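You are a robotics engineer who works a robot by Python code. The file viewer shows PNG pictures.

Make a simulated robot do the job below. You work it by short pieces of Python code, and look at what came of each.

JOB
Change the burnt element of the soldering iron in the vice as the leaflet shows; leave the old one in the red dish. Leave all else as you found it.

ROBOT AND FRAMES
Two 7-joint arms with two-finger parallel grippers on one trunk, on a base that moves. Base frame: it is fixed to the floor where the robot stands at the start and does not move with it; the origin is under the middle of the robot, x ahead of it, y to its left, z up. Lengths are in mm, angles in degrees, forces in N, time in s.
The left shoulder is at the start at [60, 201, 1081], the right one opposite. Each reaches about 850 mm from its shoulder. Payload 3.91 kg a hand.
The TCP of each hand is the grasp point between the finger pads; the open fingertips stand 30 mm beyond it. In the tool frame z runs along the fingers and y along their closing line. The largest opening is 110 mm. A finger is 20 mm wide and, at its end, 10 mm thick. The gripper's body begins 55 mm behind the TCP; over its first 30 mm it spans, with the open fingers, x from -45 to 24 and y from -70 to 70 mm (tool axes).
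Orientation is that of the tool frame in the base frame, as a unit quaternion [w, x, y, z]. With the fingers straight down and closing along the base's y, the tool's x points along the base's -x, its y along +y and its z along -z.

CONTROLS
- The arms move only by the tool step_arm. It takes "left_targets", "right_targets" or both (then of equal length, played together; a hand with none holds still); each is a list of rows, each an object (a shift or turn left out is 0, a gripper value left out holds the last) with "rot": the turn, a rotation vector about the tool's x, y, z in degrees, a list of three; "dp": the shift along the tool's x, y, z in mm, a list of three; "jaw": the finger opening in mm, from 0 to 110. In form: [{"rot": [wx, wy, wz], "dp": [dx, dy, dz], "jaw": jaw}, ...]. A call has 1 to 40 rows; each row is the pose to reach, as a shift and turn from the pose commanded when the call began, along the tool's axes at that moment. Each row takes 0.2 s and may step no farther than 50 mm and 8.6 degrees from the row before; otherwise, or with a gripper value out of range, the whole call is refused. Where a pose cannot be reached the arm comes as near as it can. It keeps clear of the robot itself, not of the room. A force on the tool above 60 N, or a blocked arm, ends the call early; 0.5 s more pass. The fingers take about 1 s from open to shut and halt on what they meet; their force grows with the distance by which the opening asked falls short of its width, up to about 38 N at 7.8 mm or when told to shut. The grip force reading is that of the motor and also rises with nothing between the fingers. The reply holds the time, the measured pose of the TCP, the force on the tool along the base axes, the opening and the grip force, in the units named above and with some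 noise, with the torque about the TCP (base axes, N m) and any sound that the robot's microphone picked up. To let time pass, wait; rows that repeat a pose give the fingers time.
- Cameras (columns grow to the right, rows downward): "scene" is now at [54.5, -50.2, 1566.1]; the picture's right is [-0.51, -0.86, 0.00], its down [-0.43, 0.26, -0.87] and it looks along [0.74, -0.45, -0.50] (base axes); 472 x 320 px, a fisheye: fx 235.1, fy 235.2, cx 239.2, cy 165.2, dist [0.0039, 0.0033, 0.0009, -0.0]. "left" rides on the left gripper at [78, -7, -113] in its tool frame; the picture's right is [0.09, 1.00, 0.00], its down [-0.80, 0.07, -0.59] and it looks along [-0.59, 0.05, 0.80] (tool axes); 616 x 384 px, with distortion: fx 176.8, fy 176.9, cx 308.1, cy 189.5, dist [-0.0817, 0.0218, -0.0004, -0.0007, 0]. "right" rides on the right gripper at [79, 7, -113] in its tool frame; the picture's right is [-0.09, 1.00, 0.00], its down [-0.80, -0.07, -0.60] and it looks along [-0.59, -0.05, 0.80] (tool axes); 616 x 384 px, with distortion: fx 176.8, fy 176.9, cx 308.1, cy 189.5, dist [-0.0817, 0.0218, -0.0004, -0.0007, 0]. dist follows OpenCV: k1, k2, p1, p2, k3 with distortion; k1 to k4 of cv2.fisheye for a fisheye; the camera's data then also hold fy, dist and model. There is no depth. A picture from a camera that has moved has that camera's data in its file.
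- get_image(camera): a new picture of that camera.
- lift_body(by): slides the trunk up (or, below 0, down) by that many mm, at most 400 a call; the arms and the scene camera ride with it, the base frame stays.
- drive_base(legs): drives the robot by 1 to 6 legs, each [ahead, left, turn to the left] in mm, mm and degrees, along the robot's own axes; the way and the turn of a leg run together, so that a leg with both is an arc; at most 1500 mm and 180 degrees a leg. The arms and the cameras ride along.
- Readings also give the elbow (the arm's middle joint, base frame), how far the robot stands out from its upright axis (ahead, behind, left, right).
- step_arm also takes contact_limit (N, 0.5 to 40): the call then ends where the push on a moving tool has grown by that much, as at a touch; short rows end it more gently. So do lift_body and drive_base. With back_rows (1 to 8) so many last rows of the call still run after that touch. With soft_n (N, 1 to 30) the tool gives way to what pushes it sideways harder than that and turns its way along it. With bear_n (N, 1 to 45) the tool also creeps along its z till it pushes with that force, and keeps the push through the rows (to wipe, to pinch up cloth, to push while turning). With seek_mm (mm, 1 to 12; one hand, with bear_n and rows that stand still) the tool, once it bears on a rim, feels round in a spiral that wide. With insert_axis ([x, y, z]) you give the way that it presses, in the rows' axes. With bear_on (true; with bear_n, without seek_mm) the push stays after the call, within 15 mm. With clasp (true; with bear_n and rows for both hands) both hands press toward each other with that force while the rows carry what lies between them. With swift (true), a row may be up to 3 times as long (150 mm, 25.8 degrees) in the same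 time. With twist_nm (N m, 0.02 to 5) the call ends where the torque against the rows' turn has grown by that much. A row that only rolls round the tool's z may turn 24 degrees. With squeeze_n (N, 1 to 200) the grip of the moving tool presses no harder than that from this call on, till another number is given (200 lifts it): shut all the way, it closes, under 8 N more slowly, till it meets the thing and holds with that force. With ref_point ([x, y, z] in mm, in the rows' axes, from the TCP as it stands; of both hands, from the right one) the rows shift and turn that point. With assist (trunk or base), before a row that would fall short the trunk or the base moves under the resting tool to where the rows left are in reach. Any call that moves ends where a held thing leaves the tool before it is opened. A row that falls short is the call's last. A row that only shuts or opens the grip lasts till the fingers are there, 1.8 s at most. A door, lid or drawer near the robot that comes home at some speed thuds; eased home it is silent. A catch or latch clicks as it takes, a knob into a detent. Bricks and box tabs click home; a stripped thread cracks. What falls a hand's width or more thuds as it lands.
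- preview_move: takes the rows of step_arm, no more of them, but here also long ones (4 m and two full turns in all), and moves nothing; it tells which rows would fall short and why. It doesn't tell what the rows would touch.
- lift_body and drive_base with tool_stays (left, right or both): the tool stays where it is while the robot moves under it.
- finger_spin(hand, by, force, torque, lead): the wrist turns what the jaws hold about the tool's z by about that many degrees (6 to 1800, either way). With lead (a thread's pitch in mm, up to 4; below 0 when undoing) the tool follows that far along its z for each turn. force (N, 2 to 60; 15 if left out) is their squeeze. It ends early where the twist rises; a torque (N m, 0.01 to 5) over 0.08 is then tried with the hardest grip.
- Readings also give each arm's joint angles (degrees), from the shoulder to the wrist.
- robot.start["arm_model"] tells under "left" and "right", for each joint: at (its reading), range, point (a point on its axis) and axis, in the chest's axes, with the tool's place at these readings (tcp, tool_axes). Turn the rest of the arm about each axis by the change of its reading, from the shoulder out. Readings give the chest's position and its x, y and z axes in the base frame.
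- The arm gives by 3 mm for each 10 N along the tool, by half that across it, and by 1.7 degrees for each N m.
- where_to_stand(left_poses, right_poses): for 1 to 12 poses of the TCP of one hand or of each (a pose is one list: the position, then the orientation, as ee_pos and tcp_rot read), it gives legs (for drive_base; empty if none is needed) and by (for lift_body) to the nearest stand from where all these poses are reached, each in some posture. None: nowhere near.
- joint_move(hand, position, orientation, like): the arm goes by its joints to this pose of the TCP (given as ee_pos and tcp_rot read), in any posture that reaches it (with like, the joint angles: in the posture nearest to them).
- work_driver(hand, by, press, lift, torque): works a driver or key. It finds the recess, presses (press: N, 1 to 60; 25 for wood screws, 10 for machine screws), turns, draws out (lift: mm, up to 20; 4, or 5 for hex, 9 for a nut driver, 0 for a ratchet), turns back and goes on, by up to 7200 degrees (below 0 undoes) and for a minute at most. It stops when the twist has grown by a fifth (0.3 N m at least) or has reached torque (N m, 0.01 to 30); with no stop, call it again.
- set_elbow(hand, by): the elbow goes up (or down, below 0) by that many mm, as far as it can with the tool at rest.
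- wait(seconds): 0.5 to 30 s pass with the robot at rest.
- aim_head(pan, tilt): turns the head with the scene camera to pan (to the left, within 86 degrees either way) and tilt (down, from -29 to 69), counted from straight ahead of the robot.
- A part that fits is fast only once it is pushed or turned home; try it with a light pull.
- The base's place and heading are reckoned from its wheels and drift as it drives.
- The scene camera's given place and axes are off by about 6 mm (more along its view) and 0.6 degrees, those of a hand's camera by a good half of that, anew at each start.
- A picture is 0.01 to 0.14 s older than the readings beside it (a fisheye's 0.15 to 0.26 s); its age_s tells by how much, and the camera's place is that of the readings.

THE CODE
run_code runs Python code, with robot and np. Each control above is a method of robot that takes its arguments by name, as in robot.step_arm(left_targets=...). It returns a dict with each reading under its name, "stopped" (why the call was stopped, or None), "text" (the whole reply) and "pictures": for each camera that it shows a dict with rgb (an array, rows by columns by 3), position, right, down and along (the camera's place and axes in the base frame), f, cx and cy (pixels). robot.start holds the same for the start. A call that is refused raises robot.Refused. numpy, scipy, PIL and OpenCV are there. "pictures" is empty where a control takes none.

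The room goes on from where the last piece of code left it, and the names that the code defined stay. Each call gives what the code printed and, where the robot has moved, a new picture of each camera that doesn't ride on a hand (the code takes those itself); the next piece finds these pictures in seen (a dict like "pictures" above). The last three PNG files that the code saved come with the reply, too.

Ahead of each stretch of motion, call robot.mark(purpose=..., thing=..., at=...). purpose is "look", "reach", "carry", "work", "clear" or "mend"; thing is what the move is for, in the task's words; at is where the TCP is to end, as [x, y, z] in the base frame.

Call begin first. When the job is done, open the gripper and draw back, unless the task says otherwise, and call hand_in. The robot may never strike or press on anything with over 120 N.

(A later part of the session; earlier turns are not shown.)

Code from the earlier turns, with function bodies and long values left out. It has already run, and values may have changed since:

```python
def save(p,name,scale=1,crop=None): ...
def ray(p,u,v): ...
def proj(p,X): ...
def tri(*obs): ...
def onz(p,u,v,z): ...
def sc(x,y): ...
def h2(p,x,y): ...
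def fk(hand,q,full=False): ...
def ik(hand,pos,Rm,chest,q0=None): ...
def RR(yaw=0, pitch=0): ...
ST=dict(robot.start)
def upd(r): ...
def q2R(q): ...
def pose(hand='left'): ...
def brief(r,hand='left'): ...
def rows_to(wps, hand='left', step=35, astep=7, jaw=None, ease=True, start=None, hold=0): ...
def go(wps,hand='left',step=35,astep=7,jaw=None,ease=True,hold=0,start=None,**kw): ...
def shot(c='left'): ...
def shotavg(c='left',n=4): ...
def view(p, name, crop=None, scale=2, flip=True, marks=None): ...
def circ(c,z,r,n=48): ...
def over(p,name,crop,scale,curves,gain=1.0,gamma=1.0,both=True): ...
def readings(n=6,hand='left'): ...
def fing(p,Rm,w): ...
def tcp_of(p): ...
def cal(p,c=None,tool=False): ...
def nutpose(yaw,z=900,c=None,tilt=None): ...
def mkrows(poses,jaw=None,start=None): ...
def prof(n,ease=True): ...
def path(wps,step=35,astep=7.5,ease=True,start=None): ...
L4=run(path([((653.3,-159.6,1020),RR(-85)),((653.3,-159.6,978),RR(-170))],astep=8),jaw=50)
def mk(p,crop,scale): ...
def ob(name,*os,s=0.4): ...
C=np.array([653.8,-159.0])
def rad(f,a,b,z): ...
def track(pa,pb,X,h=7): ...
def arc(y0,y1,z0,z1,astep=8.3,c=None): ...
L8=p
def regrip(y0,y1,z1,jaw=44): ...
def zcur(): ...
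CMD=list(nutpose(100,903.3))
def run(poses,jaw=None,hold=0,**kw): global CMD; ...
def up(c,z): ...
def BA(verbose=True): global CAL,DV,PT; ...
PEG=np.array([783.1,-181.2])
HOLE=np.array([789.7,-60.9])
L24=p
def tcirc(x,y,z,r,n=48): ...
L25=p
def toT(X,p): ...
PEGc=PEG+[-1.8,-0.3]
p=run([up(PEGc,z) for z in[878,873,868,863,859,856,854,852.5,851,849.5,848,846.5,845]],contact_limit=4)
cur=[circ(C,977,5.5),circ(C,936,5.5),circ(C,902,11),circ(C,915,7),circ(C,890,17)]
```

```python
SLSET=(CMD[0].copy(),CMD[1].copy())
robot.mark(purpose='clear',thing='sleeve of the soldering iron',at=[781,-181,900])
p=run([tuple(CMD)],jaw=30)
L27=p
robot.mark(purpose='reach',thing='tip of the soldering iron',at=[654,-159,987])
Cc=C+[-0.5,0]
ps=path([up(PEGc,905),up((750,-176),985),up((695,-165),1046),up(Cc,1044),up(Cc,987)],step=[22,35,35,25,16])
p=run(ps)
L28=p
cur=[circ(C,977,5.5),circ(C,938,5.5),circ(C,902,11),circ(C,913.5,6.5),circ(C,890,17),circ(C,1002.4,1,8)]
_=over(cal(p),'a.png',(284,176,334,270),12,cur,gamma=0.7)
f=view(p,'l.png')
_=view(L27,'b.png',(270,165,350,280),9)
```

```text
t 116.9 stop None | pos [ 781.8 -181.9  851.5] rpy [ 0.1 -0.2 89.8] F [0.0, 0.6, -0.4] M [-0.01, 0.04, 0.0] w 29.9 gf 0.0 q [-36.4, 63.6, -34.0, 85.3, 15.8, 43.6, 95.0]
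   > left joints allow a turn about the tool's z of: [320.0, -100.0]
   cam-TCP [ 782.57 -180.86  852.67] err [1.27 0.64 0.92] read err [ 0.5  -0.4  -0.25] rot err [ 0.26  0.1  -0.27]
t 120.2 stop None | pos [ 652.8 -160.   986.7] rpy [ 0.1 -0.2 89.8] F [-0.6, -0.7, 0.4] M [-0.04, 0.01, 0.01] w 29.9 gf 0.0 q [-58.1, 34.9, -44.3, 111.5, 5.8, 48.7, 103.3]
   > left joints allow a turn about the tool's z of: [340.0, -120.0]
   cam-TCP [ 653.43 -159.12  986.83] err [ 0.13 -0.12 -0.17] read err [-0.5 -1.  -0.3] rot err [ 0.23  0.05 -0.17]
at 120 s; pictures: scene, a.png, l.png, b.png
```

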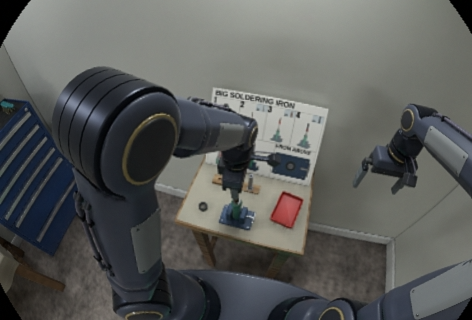

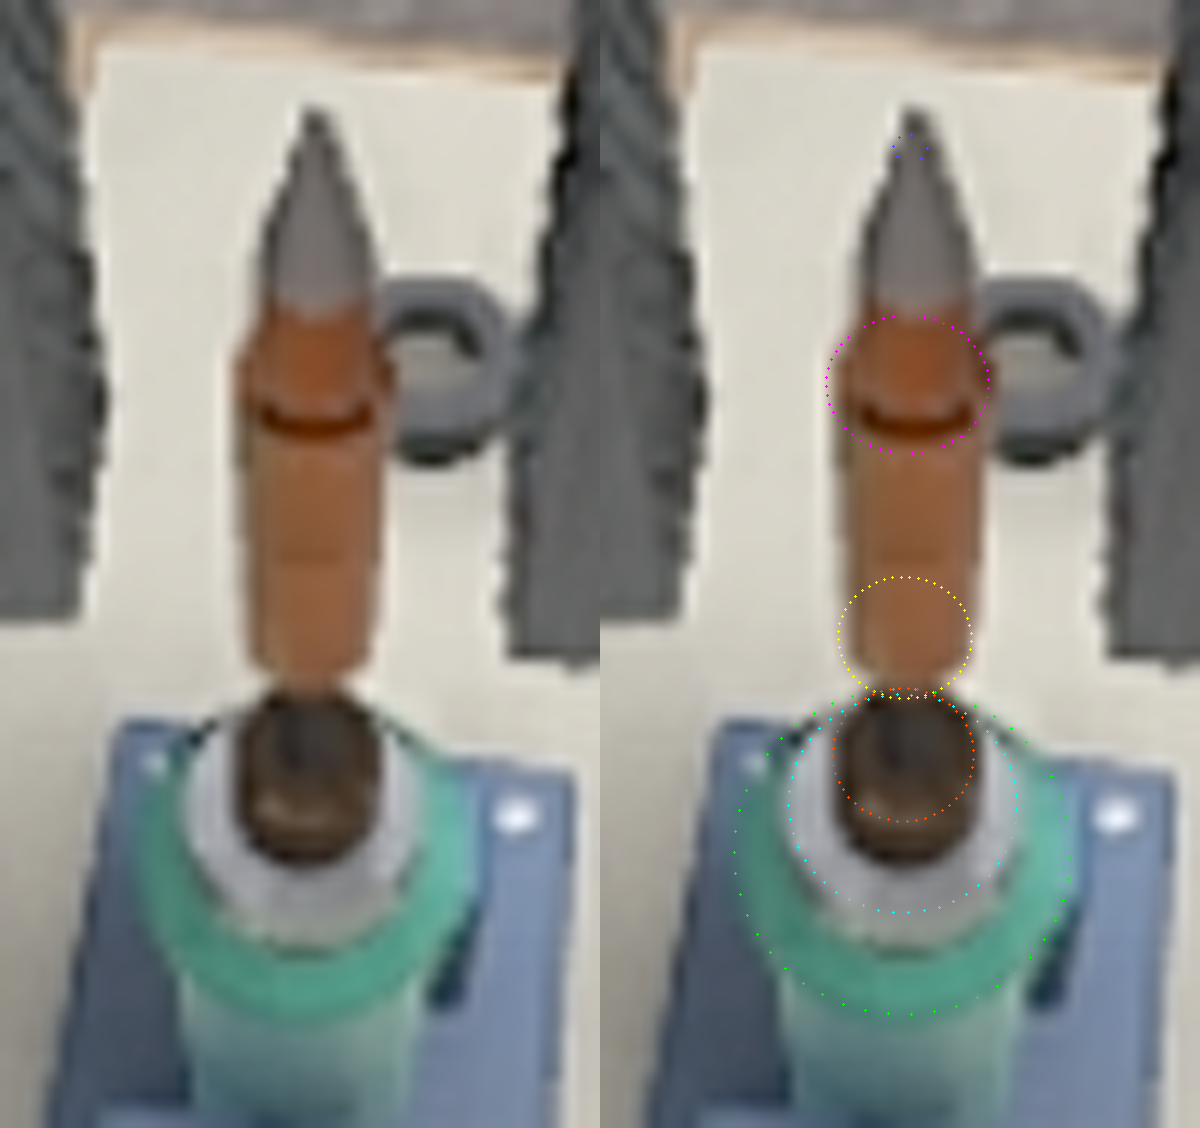

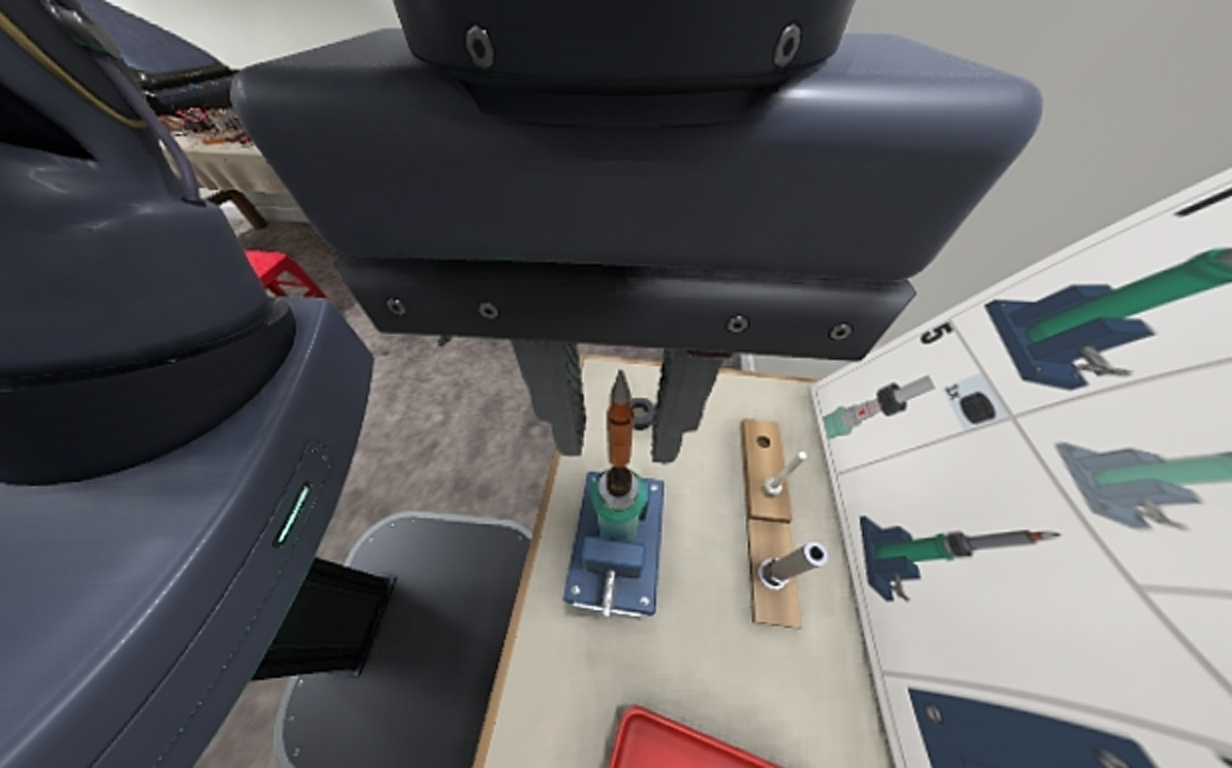

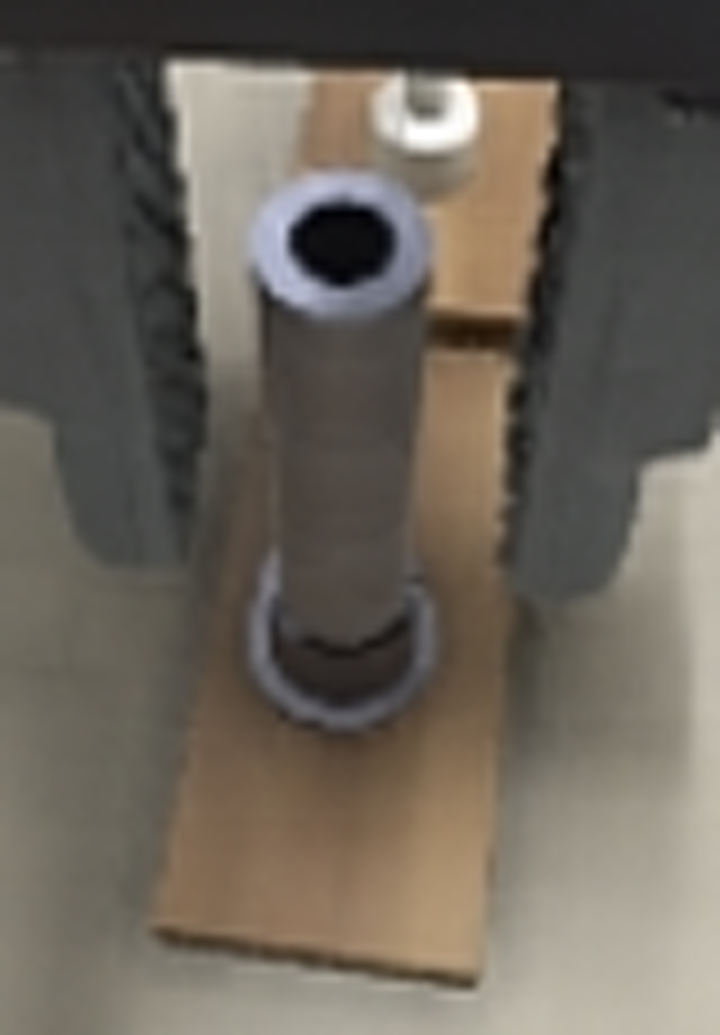

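```python
robot.mark(purpose='carry',thing='tip of the soldering iron',at=[790,-61,832])
p=run([up(Cc+[0.4,0],987)],jaw=0,squeeze_n=20)
L29=p
p=run([up(Cc+[0.4,0],z) for z in np.r_[989,992,np.arange(997,1038,5)]],contact_limit=10)
L30=p
_=view(L29,'a.png',(284,176,334,270),10)
_=view(L30,'b.png',(284,176,334,280),10)
```

```text
t 121.8 stop None | pos [ 652.9 -160.1  987.2] rpy [-0.4 -0.1 89.8] F [0.5, -0.1, 1.7] M [-0.02, -0.01, 0.01] w 10.5 gf 19.0 q [-58.3, 34.6, -44.3, 111.8, 5.8, 48.3, 103.3]
   > left joints allow a turn about the tool's z of: [340.0, -120.0]
   cam-TCP [ 653.67 -160.06  987.61] err [-0.03 -1.06  0.61] read err [-0.8 -1.1  0.2] rot err [-0.04 -0.35 -0.2 ]
t 124.4 stop None | pos [ 653.2 -159.5 1037.6] rpy [-0.4 -0.1 89.8] F [-0.4, 0.4, -0.6] M [-0.01, -0.02, 0.02] w 10.5 gf 18.6 q [-62.9, 29.3, -47.2, 107.9, 2.4, 57.5, 106.2]
   > left joints allow a turn about the tool's z of: [310.0, -120.0]
   cam-TCP [ 654.12 -158.36 1036.78] err [ 0.42  0.64 -0.22] read err [-0.5 -0.5  0.6] rot err [-0.14 -0.28 -0.2 ]
at 124 s; pictures: scene, a.png, b.png
```

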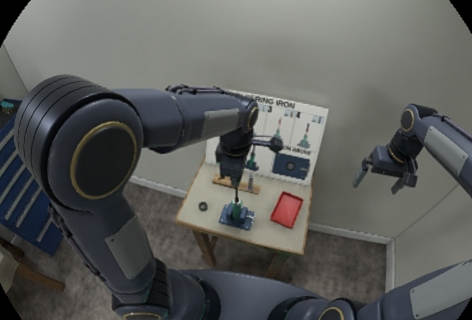

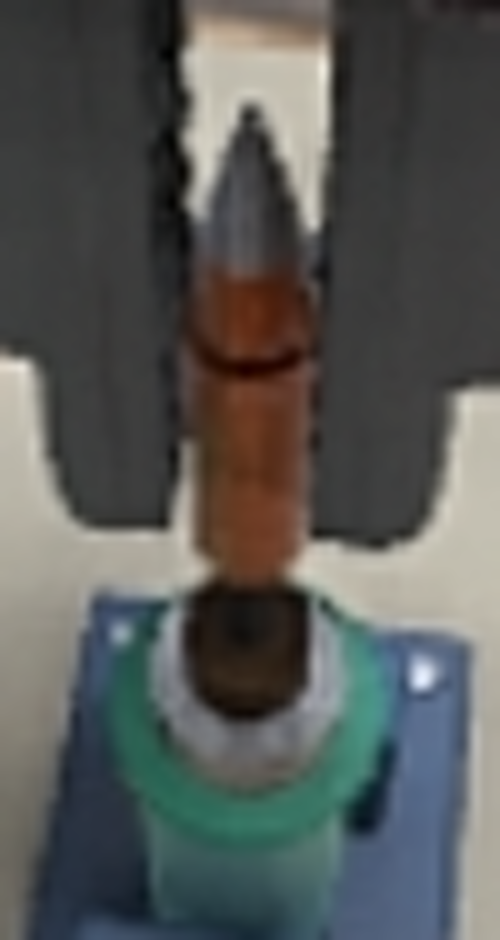

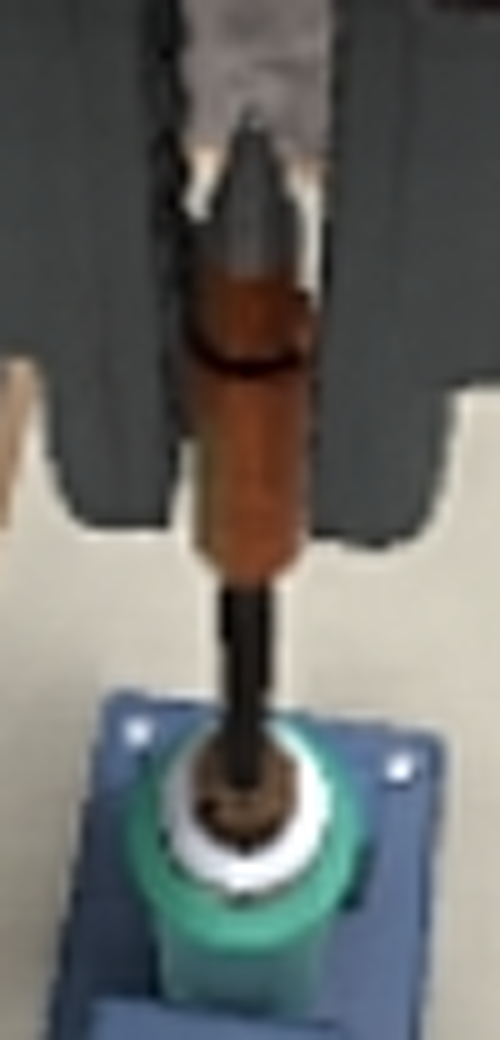

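```python
HOLEc=HOLE+[-1.0,-0.3]
ps=path([up((672,-146),1044),up((750,-88),1000),up(HOLEc,910),up(HOLEc,852)],step=[20,35,35,20])
p=run(ps)
L31=p
cur=[tcirc(0,0,10.3,5.5),tcirc(0,0,49.3,5.5),toT(circ(HOLE,792,6.8),p),toT(circ(HOLE,792,.3,4),p)]
g31=over(cal(p,tool=True),'a.png',(284,176,334,270),12,cur,gamma=0.7)
f=view(p,'l.png')
```

```text
t 127.3 stop None | pos [789.  -61.9 851.6] rpy [-0.1 -0.1 89.9] F [-0.7, 0.5, -0.8] M [0.0, 0.01, 0.02] w 10.5 gf 18.5 q [-23.7, 57.6, -35.1, 88.1, 13.7, 41.4, 81.7]
   > left joints allow a turn about the tool's z of: [300.0, -120.0]
   cam-TCP [789.12 -60.31 851.83] err [ 0.42  0.89 -0.17] read err [ 0.3 -0.7 -0.4] rot err [ 0.04 -0.17 -0.14]
at 127 s; pictures: scene, a.png, l.png
```

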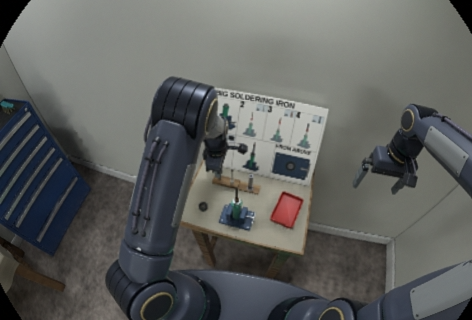

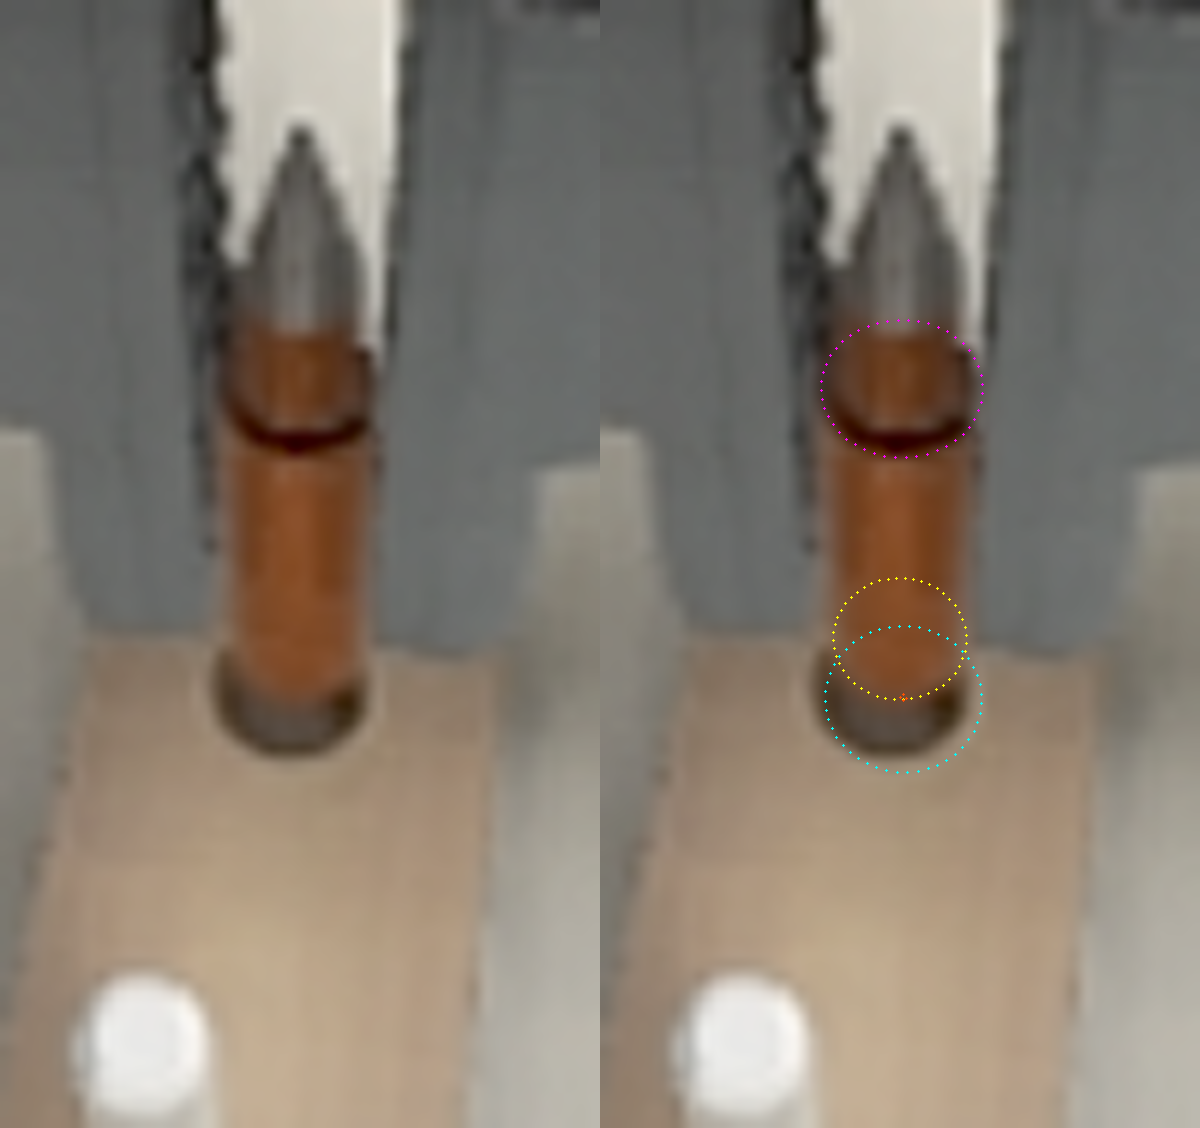

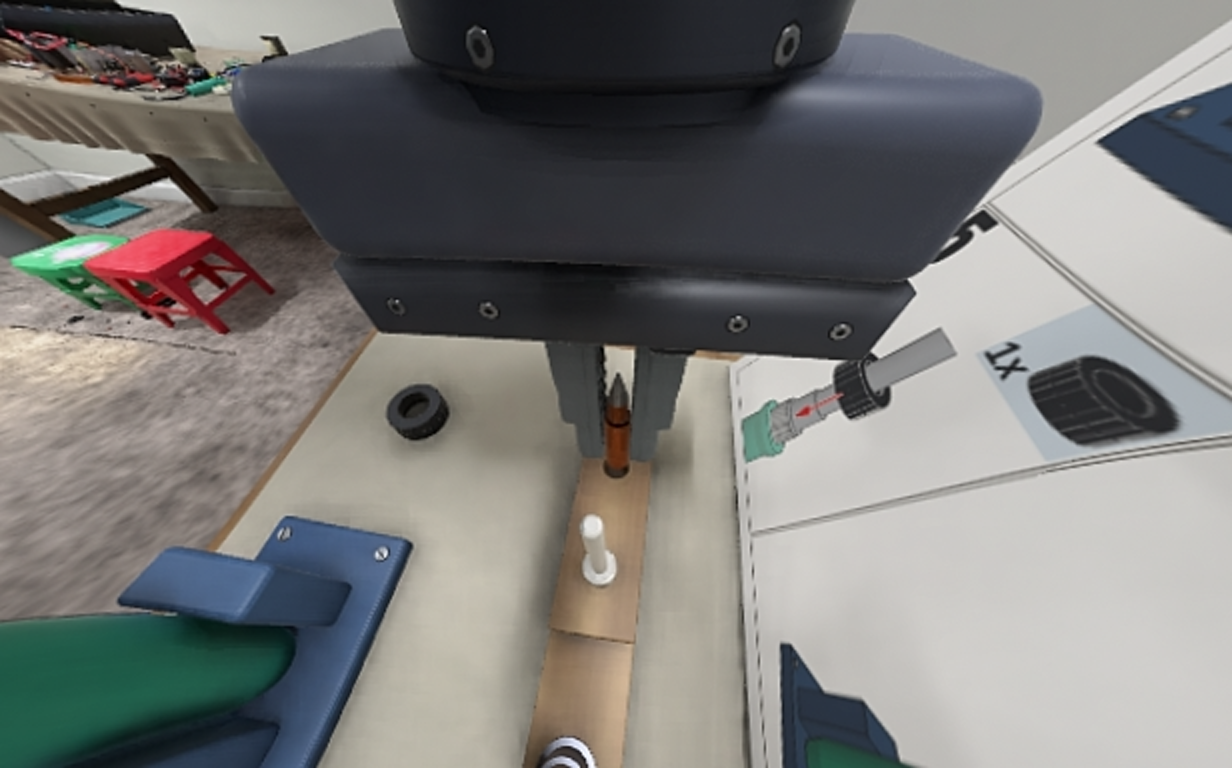

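```python
HOLEc=HOLEc+[-0.4,0.7]
p=run([up(HOLEc,z) for z in[849,845,842,839,837,835,833.5,832,830.5,829,827.5,826,824.5]],contact_limit=4)
L32=p
_=view(p,'a.png',(284,176,334,270),10)
```

```text
t 128.8 stop stopped in row 5 (left hand): the force on the tool changed by as much as was asked; the commanded pose now lies on the row's line, as far along as the tool got | pos [788.7 -60.1 841.1] rpy [ 0.  -0.2 89.9] F [0.8, 0.3, 0.2] M [0.01, -0.02, -0.03] w 10.5 gf 18.6 q [-22.9, 58.4, -34.6, 88.3, 13.9, 40.2, 81.3]
   > left joints allow a turn about the tool's z of: [300.0, -120.0]
   > stopped in row 5 (left hand): the force on the tool changed by as much as was asked; the commanded pose now lies on the row's line, as far along as the tool got
   CMD on line [788.3  -60.5  841.62]
   cam-TCP [788.58 -58.37 842.17] err [0.28 2.13 0.54] read err [ 0.4   0.4  -0.52] rot err [ 0.06 -0.15 -0.14]
at 129 s; pictures: scene, a.png
```

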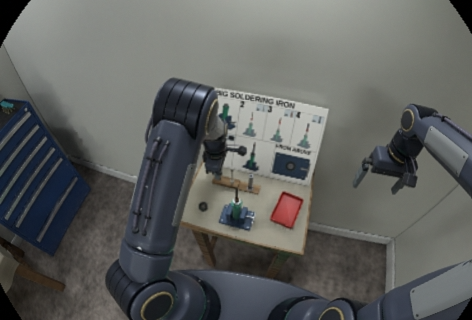

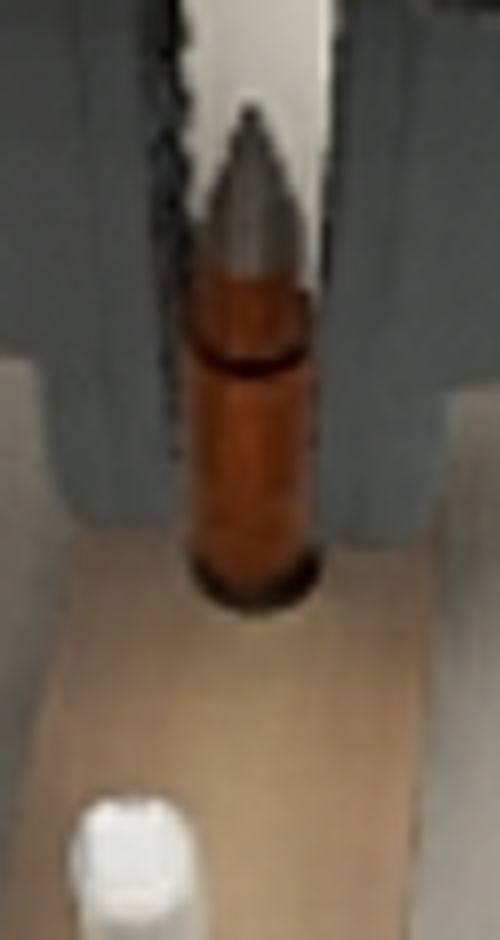

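```python
HOLEc=HOLEc+[0.6,-1.6]
p=run([up(HOLEc,z) for z in[842.5,842,840,838,836,834.5,833,831.5,830,828.5,827,825.5,824]],contact_limit=4)
L33=p
_=view(p,'a.png',(284,176,334,270),10)
```

```text
t 131.1 stop stopped in row 9 (left hand): the force on the tool changed by as much as was asked; the commanded pose now lies on the row's line, as far along as the tool got | pos [789.1 -63.2 833.1] rpy [-0.1 -0.2 89.9] F [0.4, 0.4, -0.2] M [0.02, 0.01, -0.03] w 10.5 gf 18.7 q [-22.7, 59.6, -34.3, 87.9, 14.2, 39.4, 81.5]
   > left joints allow a turn about the tool's z of: [300.0, -120.0]
   > stopped in row 9 (left hand): the force on the tool changed by as much as was asked; the commanded pose now lies on the row's line, as far along as the tool got
   CMD on line [788.9  -62.1  833.82]
   cam-TCP [791.26 -62.64 834.54] err [ 2.36 -0.54  0.72] read err [ 0.2  -1.1  -0.73] rot err [ 0.12 -0.19 -0.21]
at 131 s; pictures: scene, a.png
```

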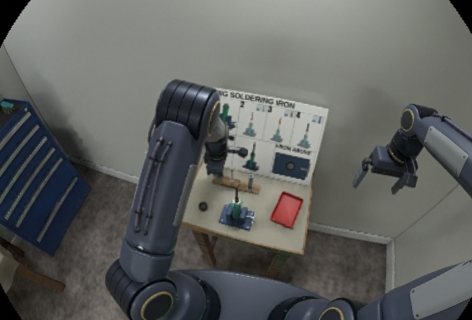

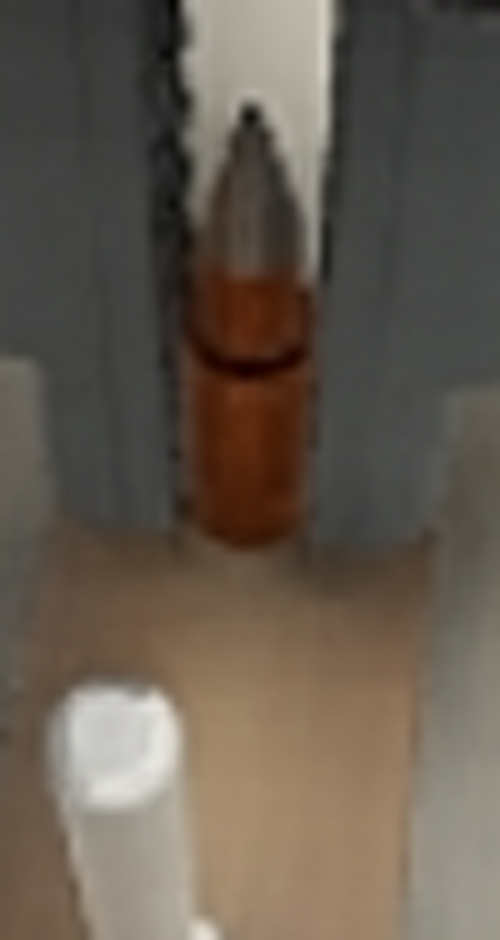

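```python
TIPSET=(CMD[0].copy(),CMD[1].copy())
robot.mark(purpose='clear',thing='tip of the soldering iron',at=[789,-62,895])
p=run([tuple(CMD)],jaw=26)
L34=p
_=view(p,'b.png',(284,176,334,270),10)
robot.mark(purpose='reach',thing='burnt element',at=[654,-159,962])
Cc=C+[0,0]
ps=path([up(HOLEc,900),up((750,-88),970),up((680,-140),1018),up(Cc,1016),up(Cc,962)],step=[20,35,35,25,16])
p=run(ps)
L35=p
cur=[circ(C,973.5,3),circ(C,902,11),circ(C,913.5,6.5),circ(C,890,17)]
_=over(cal(p),'a.png',(284,176,334,270),12,cur,gamma=0.7)
f=view(p,'l.png')
```

```text
t 131.8 stop None | pos [790.1 -63.3 833.1] rpy [ 0.  -0.2 89.9] F [-1.1, 0.2, 0.0] M [0.02, -0.04, 0.0] w 26.2 gf 0.0 q [-22.7, 59.8, -34.3, 87.7, 14.2, 39.5, 81.6]
   > left joints allow a turn about the tool's z of: [300.0, -120.0]
   cam-TCP [790.92 -62.57 833.52] err [ 2.02 -0.47 -0.3 ] read err [ 1.2  -1.2  -0.73] rot err [ 0.16  0.03 -0.13]
t 135.2 stop None | pos [ 653.3 -159.9  963.4] rpy [ 0.1 -0.2 89.9] F [-0.3, -0.6, 0.0] M [-0.02, -0.01, -0.02] w 26.2 gf 0.1 q [-55.8, 37.5, -42.6, 113.0, 7.4, 44.5, 101.9]
   > left joints allow a turn about the tool's z of: [330.0, -120.0]
   cam-TCP [ 652.95 -157.93  962.41] err [-0.85  1.07  0.41] read err [-0.5 -0.9  1.4] rot err [ 0.23 -0.01 -0.17]
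at 135 s; pictures: scene, b.png, a.png, l.png
```

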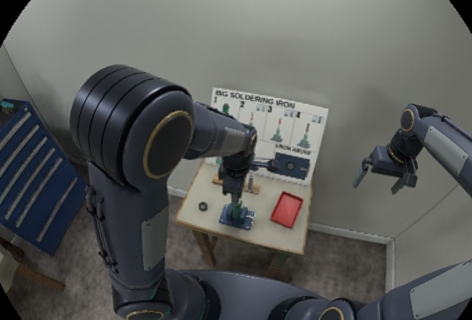

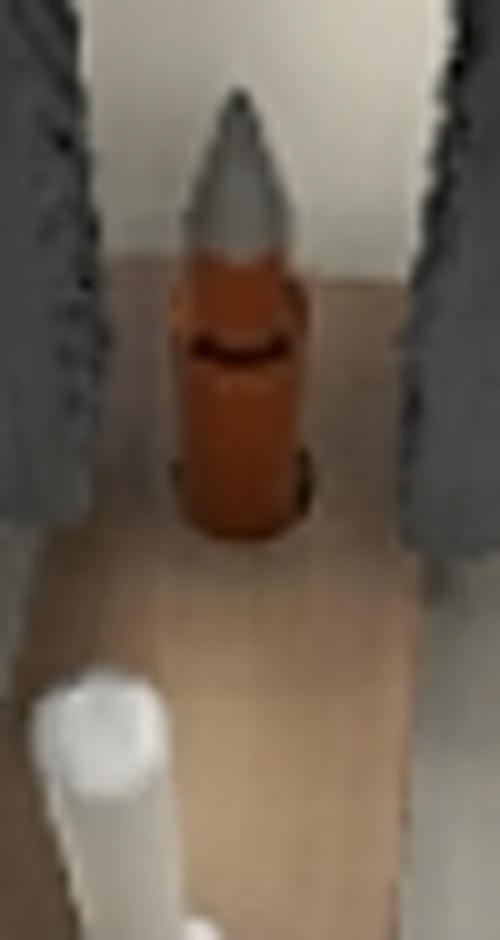

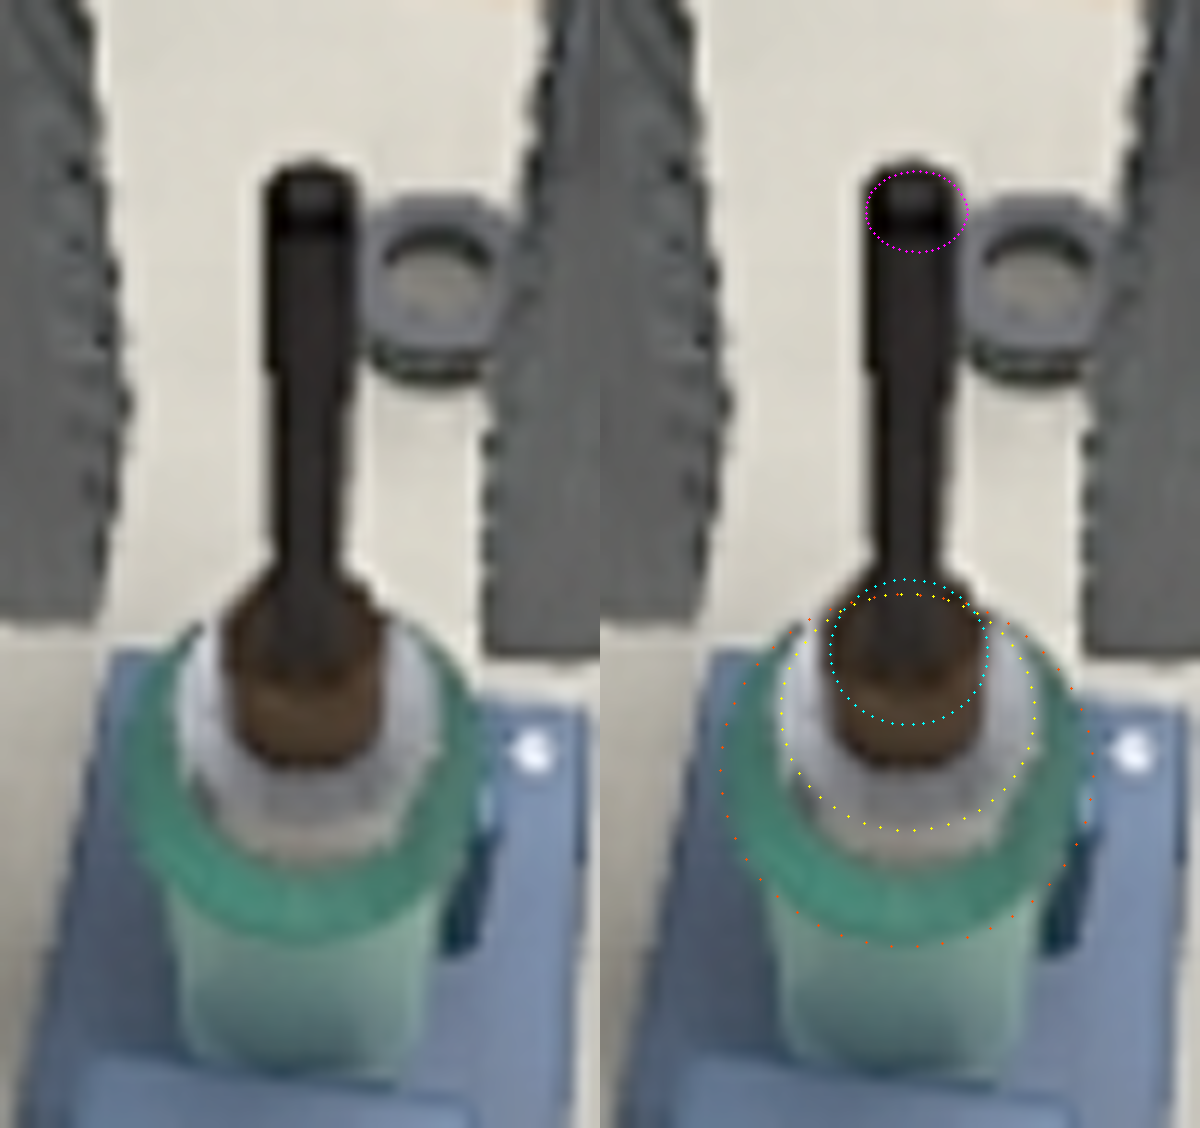

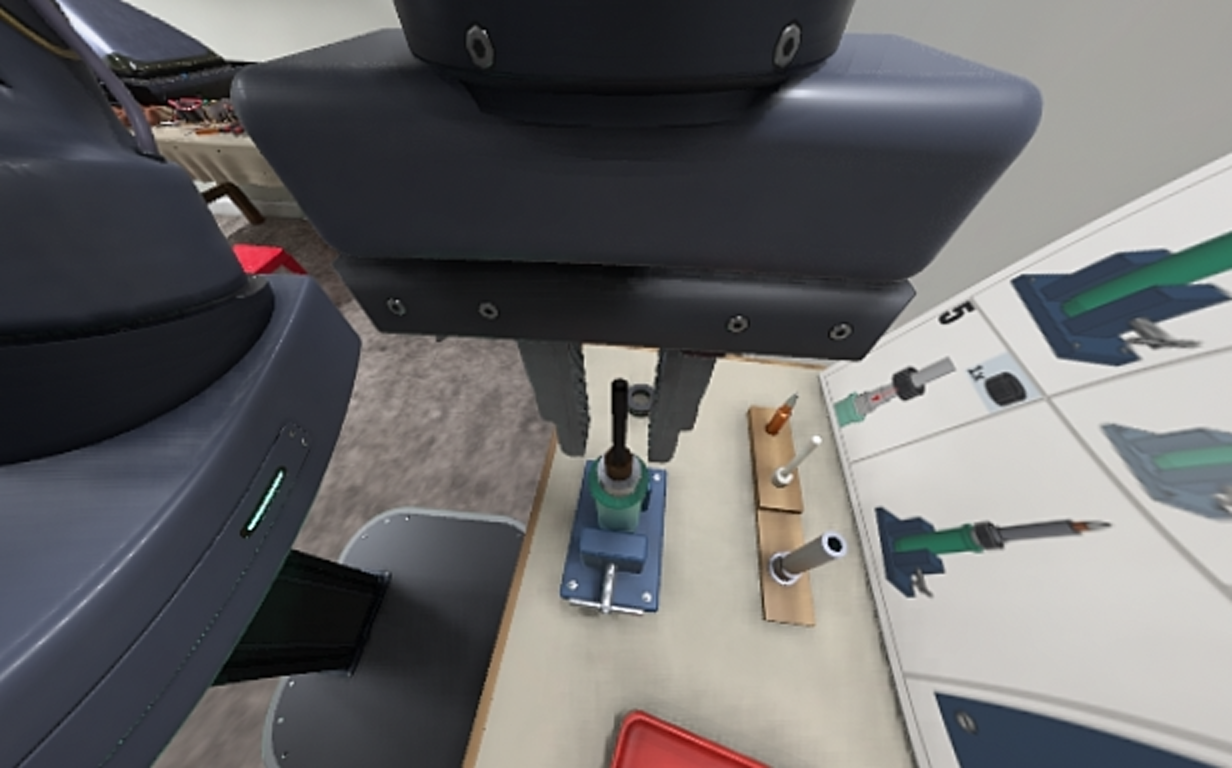

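```python
robot.mark(purpose='work',thing='burnt element',at=[654,-159,990])
p=run([tuple(CMD)],jaw=0,squeeze_n=28)
L36=p
p=run([up(Cc,z) for z in [963,964.5,966,968,970,972,975,978,982,986,990]],contact_limit=25)
L37=p
_=view(L36,'a.png',(284,176,334,270),10)
_=view(L37,'b.png',(284,176,334,280),10)
R37=shotavg('right');_=view(R37,'r.png',(0,260,140,330),10)
```

```text
t 137.3 stop None | pos [ 653.6 -159.7  963.7] rpy [ 0.2  0.1 89.8] F [0.9, -0.3, 0.4] M [-0.06, -0.04, 0.0] w 5.3 gf 23.3 q [-55.6, 37.4, -42.5, 112.9, 7.5, 44.5, 101.8]
   > left joints allow a turn about the tool's z of: [330.0, -120.0]
   cam-TCP [ 653.51 -158.57  964.01] err [-0.29  0.43  2.01] read err [-0.2 -0.7  1.7] rot err [ 0.01  0.01 -0.17]
t 139.9 stop None | pos [ 653.1 -160.6  990.3] rpy [ 0.3  0.  89.8] F [0.7, -0.7, -0.3] M [0.0, 0.0, 0.0] w 5.4 gf 23.1 q [-58.4, 34.4, -44.5, 111.2, 5.6, 49.6, 103.4]
   > left joints allow a turn about the tool's z of: [340.0, -120.0]
   cam-TCP [ 653.52 -159.33  989.71] err [-0.28 -0.33 -0.29] read err [-0.7 -1.6  0.3] rot err [ 0.08  0.02 -0.12]
at 140 s; pictures: scene, a.png, b.png, r.png
```

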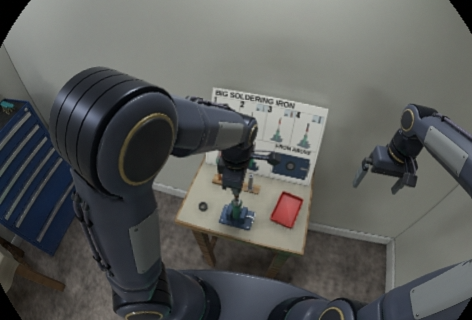

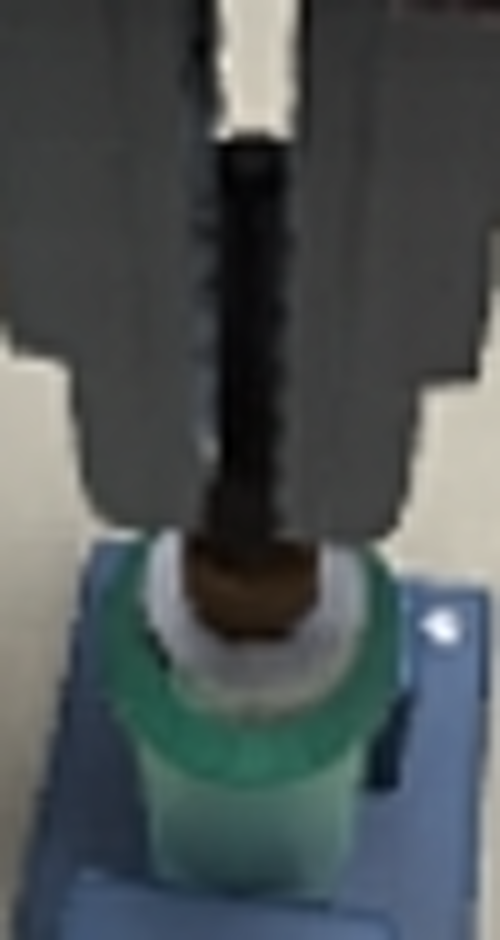

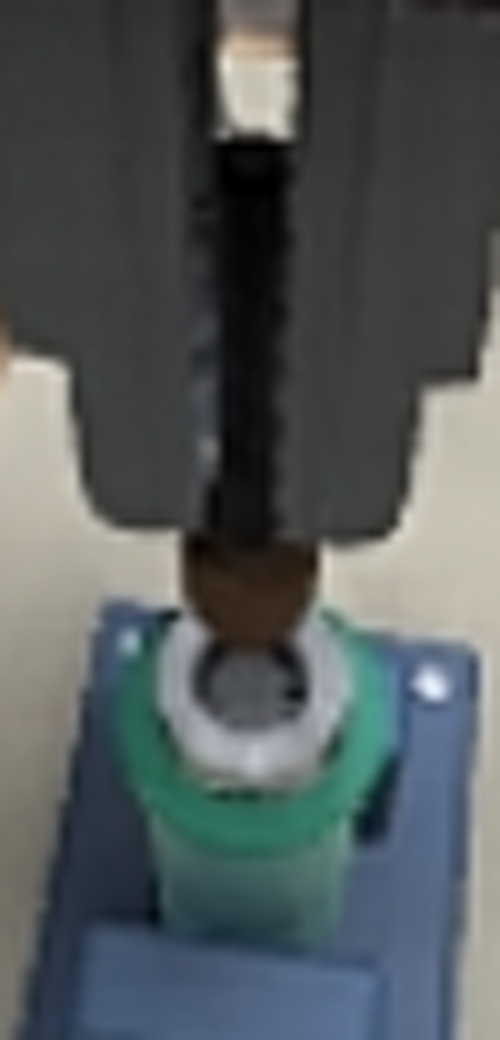

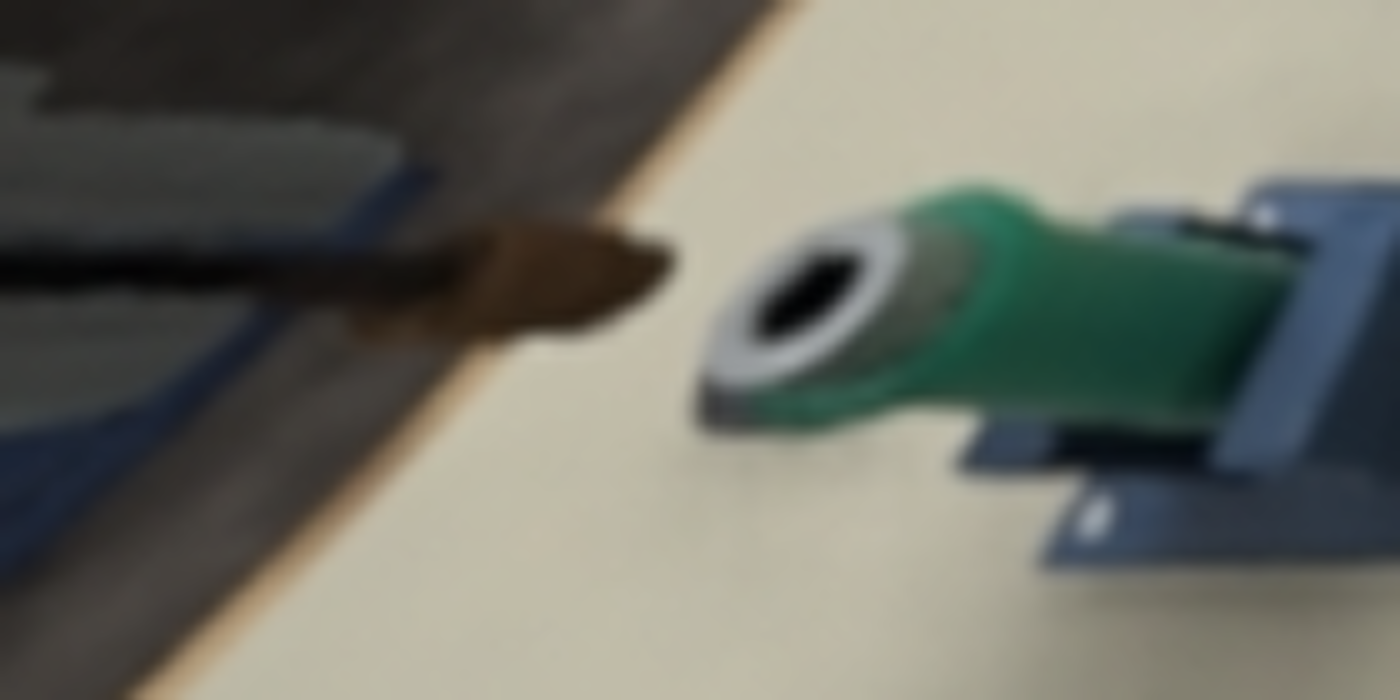

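```python
k8=mk(L8,(0,0),2)
def T2(*os): return tri(*[(cal(o[0]),o[1],o[2]) for o in os])
_=view(L8,'a.png',(265,280,385,384),9)
_=view(L4,'b.png',(140,225,250,335),9)
DC=np.array([718,-334.])
def lay(yaw,pitch,end):
    Rm=RR(yaw,pitch);return (np.array(end,float)-Rm@np.array([0,0,68.]),Rm)
ch=np.array(ST['chest position'])
for yaw,pit in[(178,-58),(-2,52)]:
    wps=[((675,-235,1000),RR(90+(yaw-90)*.35,pit*.15)),lay(90+(yaw-90)*.85,pit*.75,(745,-334,860)),lay(yaw,pit,(752,-336,800))]
    ps=path(wps);qq=ST['left_joint angles'];print(yaw,pit,len(ps))
    for w in ps[::2]+ps[-1:]:
        qq,e=ik('left',*w,ch,qq);print('  ',w[0].round(),qq,e)
    print(robot.preview_move(left_targets=mkrows(ps))['text'])
```

```text
178 -58 16
   [ 656. -168.  991.] [-58.  35. -45. 111.   8.  49. 106.] 0.0
   [ 665. -200.  995.] [-61.  38. -46. 108.  14.  48. 117.] 0.0
   [ 675. -234. 1000.] [-64.  41. -47. 106.  21.  47. 130.] 0.0
   [ 681. -257.  977.] [-66.  42. -45. 112.  29.  31. 136.] 0.0
   [ 688. -280.  953.] [-65.  45. -39. 116.  38.  13. 141.] 0.0
   [ 694. -303.  929.] [-62.  50. -29. 118.  43.  -7. 151.] 0.0
   [ 699. -323.  900.] [-62.  59. -23. 117.  47. -25. 164.] 0.0
   [ 695. -332.  850.] [-61.  73. -15. 113.  56. -47. 170.] 0.0
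   [ 694. -334.  836.] [-58.  76. -11. 111.  58. -53. 170.] 0.0
every row is in reach
-2 52 16
   [ 656. -167.  991.] [-58.  35. -44. 110.   5.  50. 102.] 0.0
   [ 665. -198.  995.] [-60.  39. -40. 106.   2.  52.  96.] 0.0
   [ 674. -232. 1000.] [-61.  42. -37. 101.  -2.  54.  90.] 0.0
   [ 682. -261.  979.] [-65.  47. -36. 101.  -7.  46.  88.] 0.0
   [ 689. -289.  956.] [-70.  54. -36. 102. -13.  37.  88.] 0.0
   [ 697. -318.  933.] [-76.  62. -39. 102. -19.  28.  88.] 0.0
   [ 703. -342.  906.] [-82.  72. -43. 103. -23.  17.  90.] 0.0
   [ 699. -336.  856.] [-93.  91. -52. 110. -16.  -5.  93.] 0.0
   [ 698. -334.  842.] [-95.  98. -53. 111. -13. -10.  94.] 0.0
every row is in reach
at 140 s; pictures: scene, a.png, b.png
```

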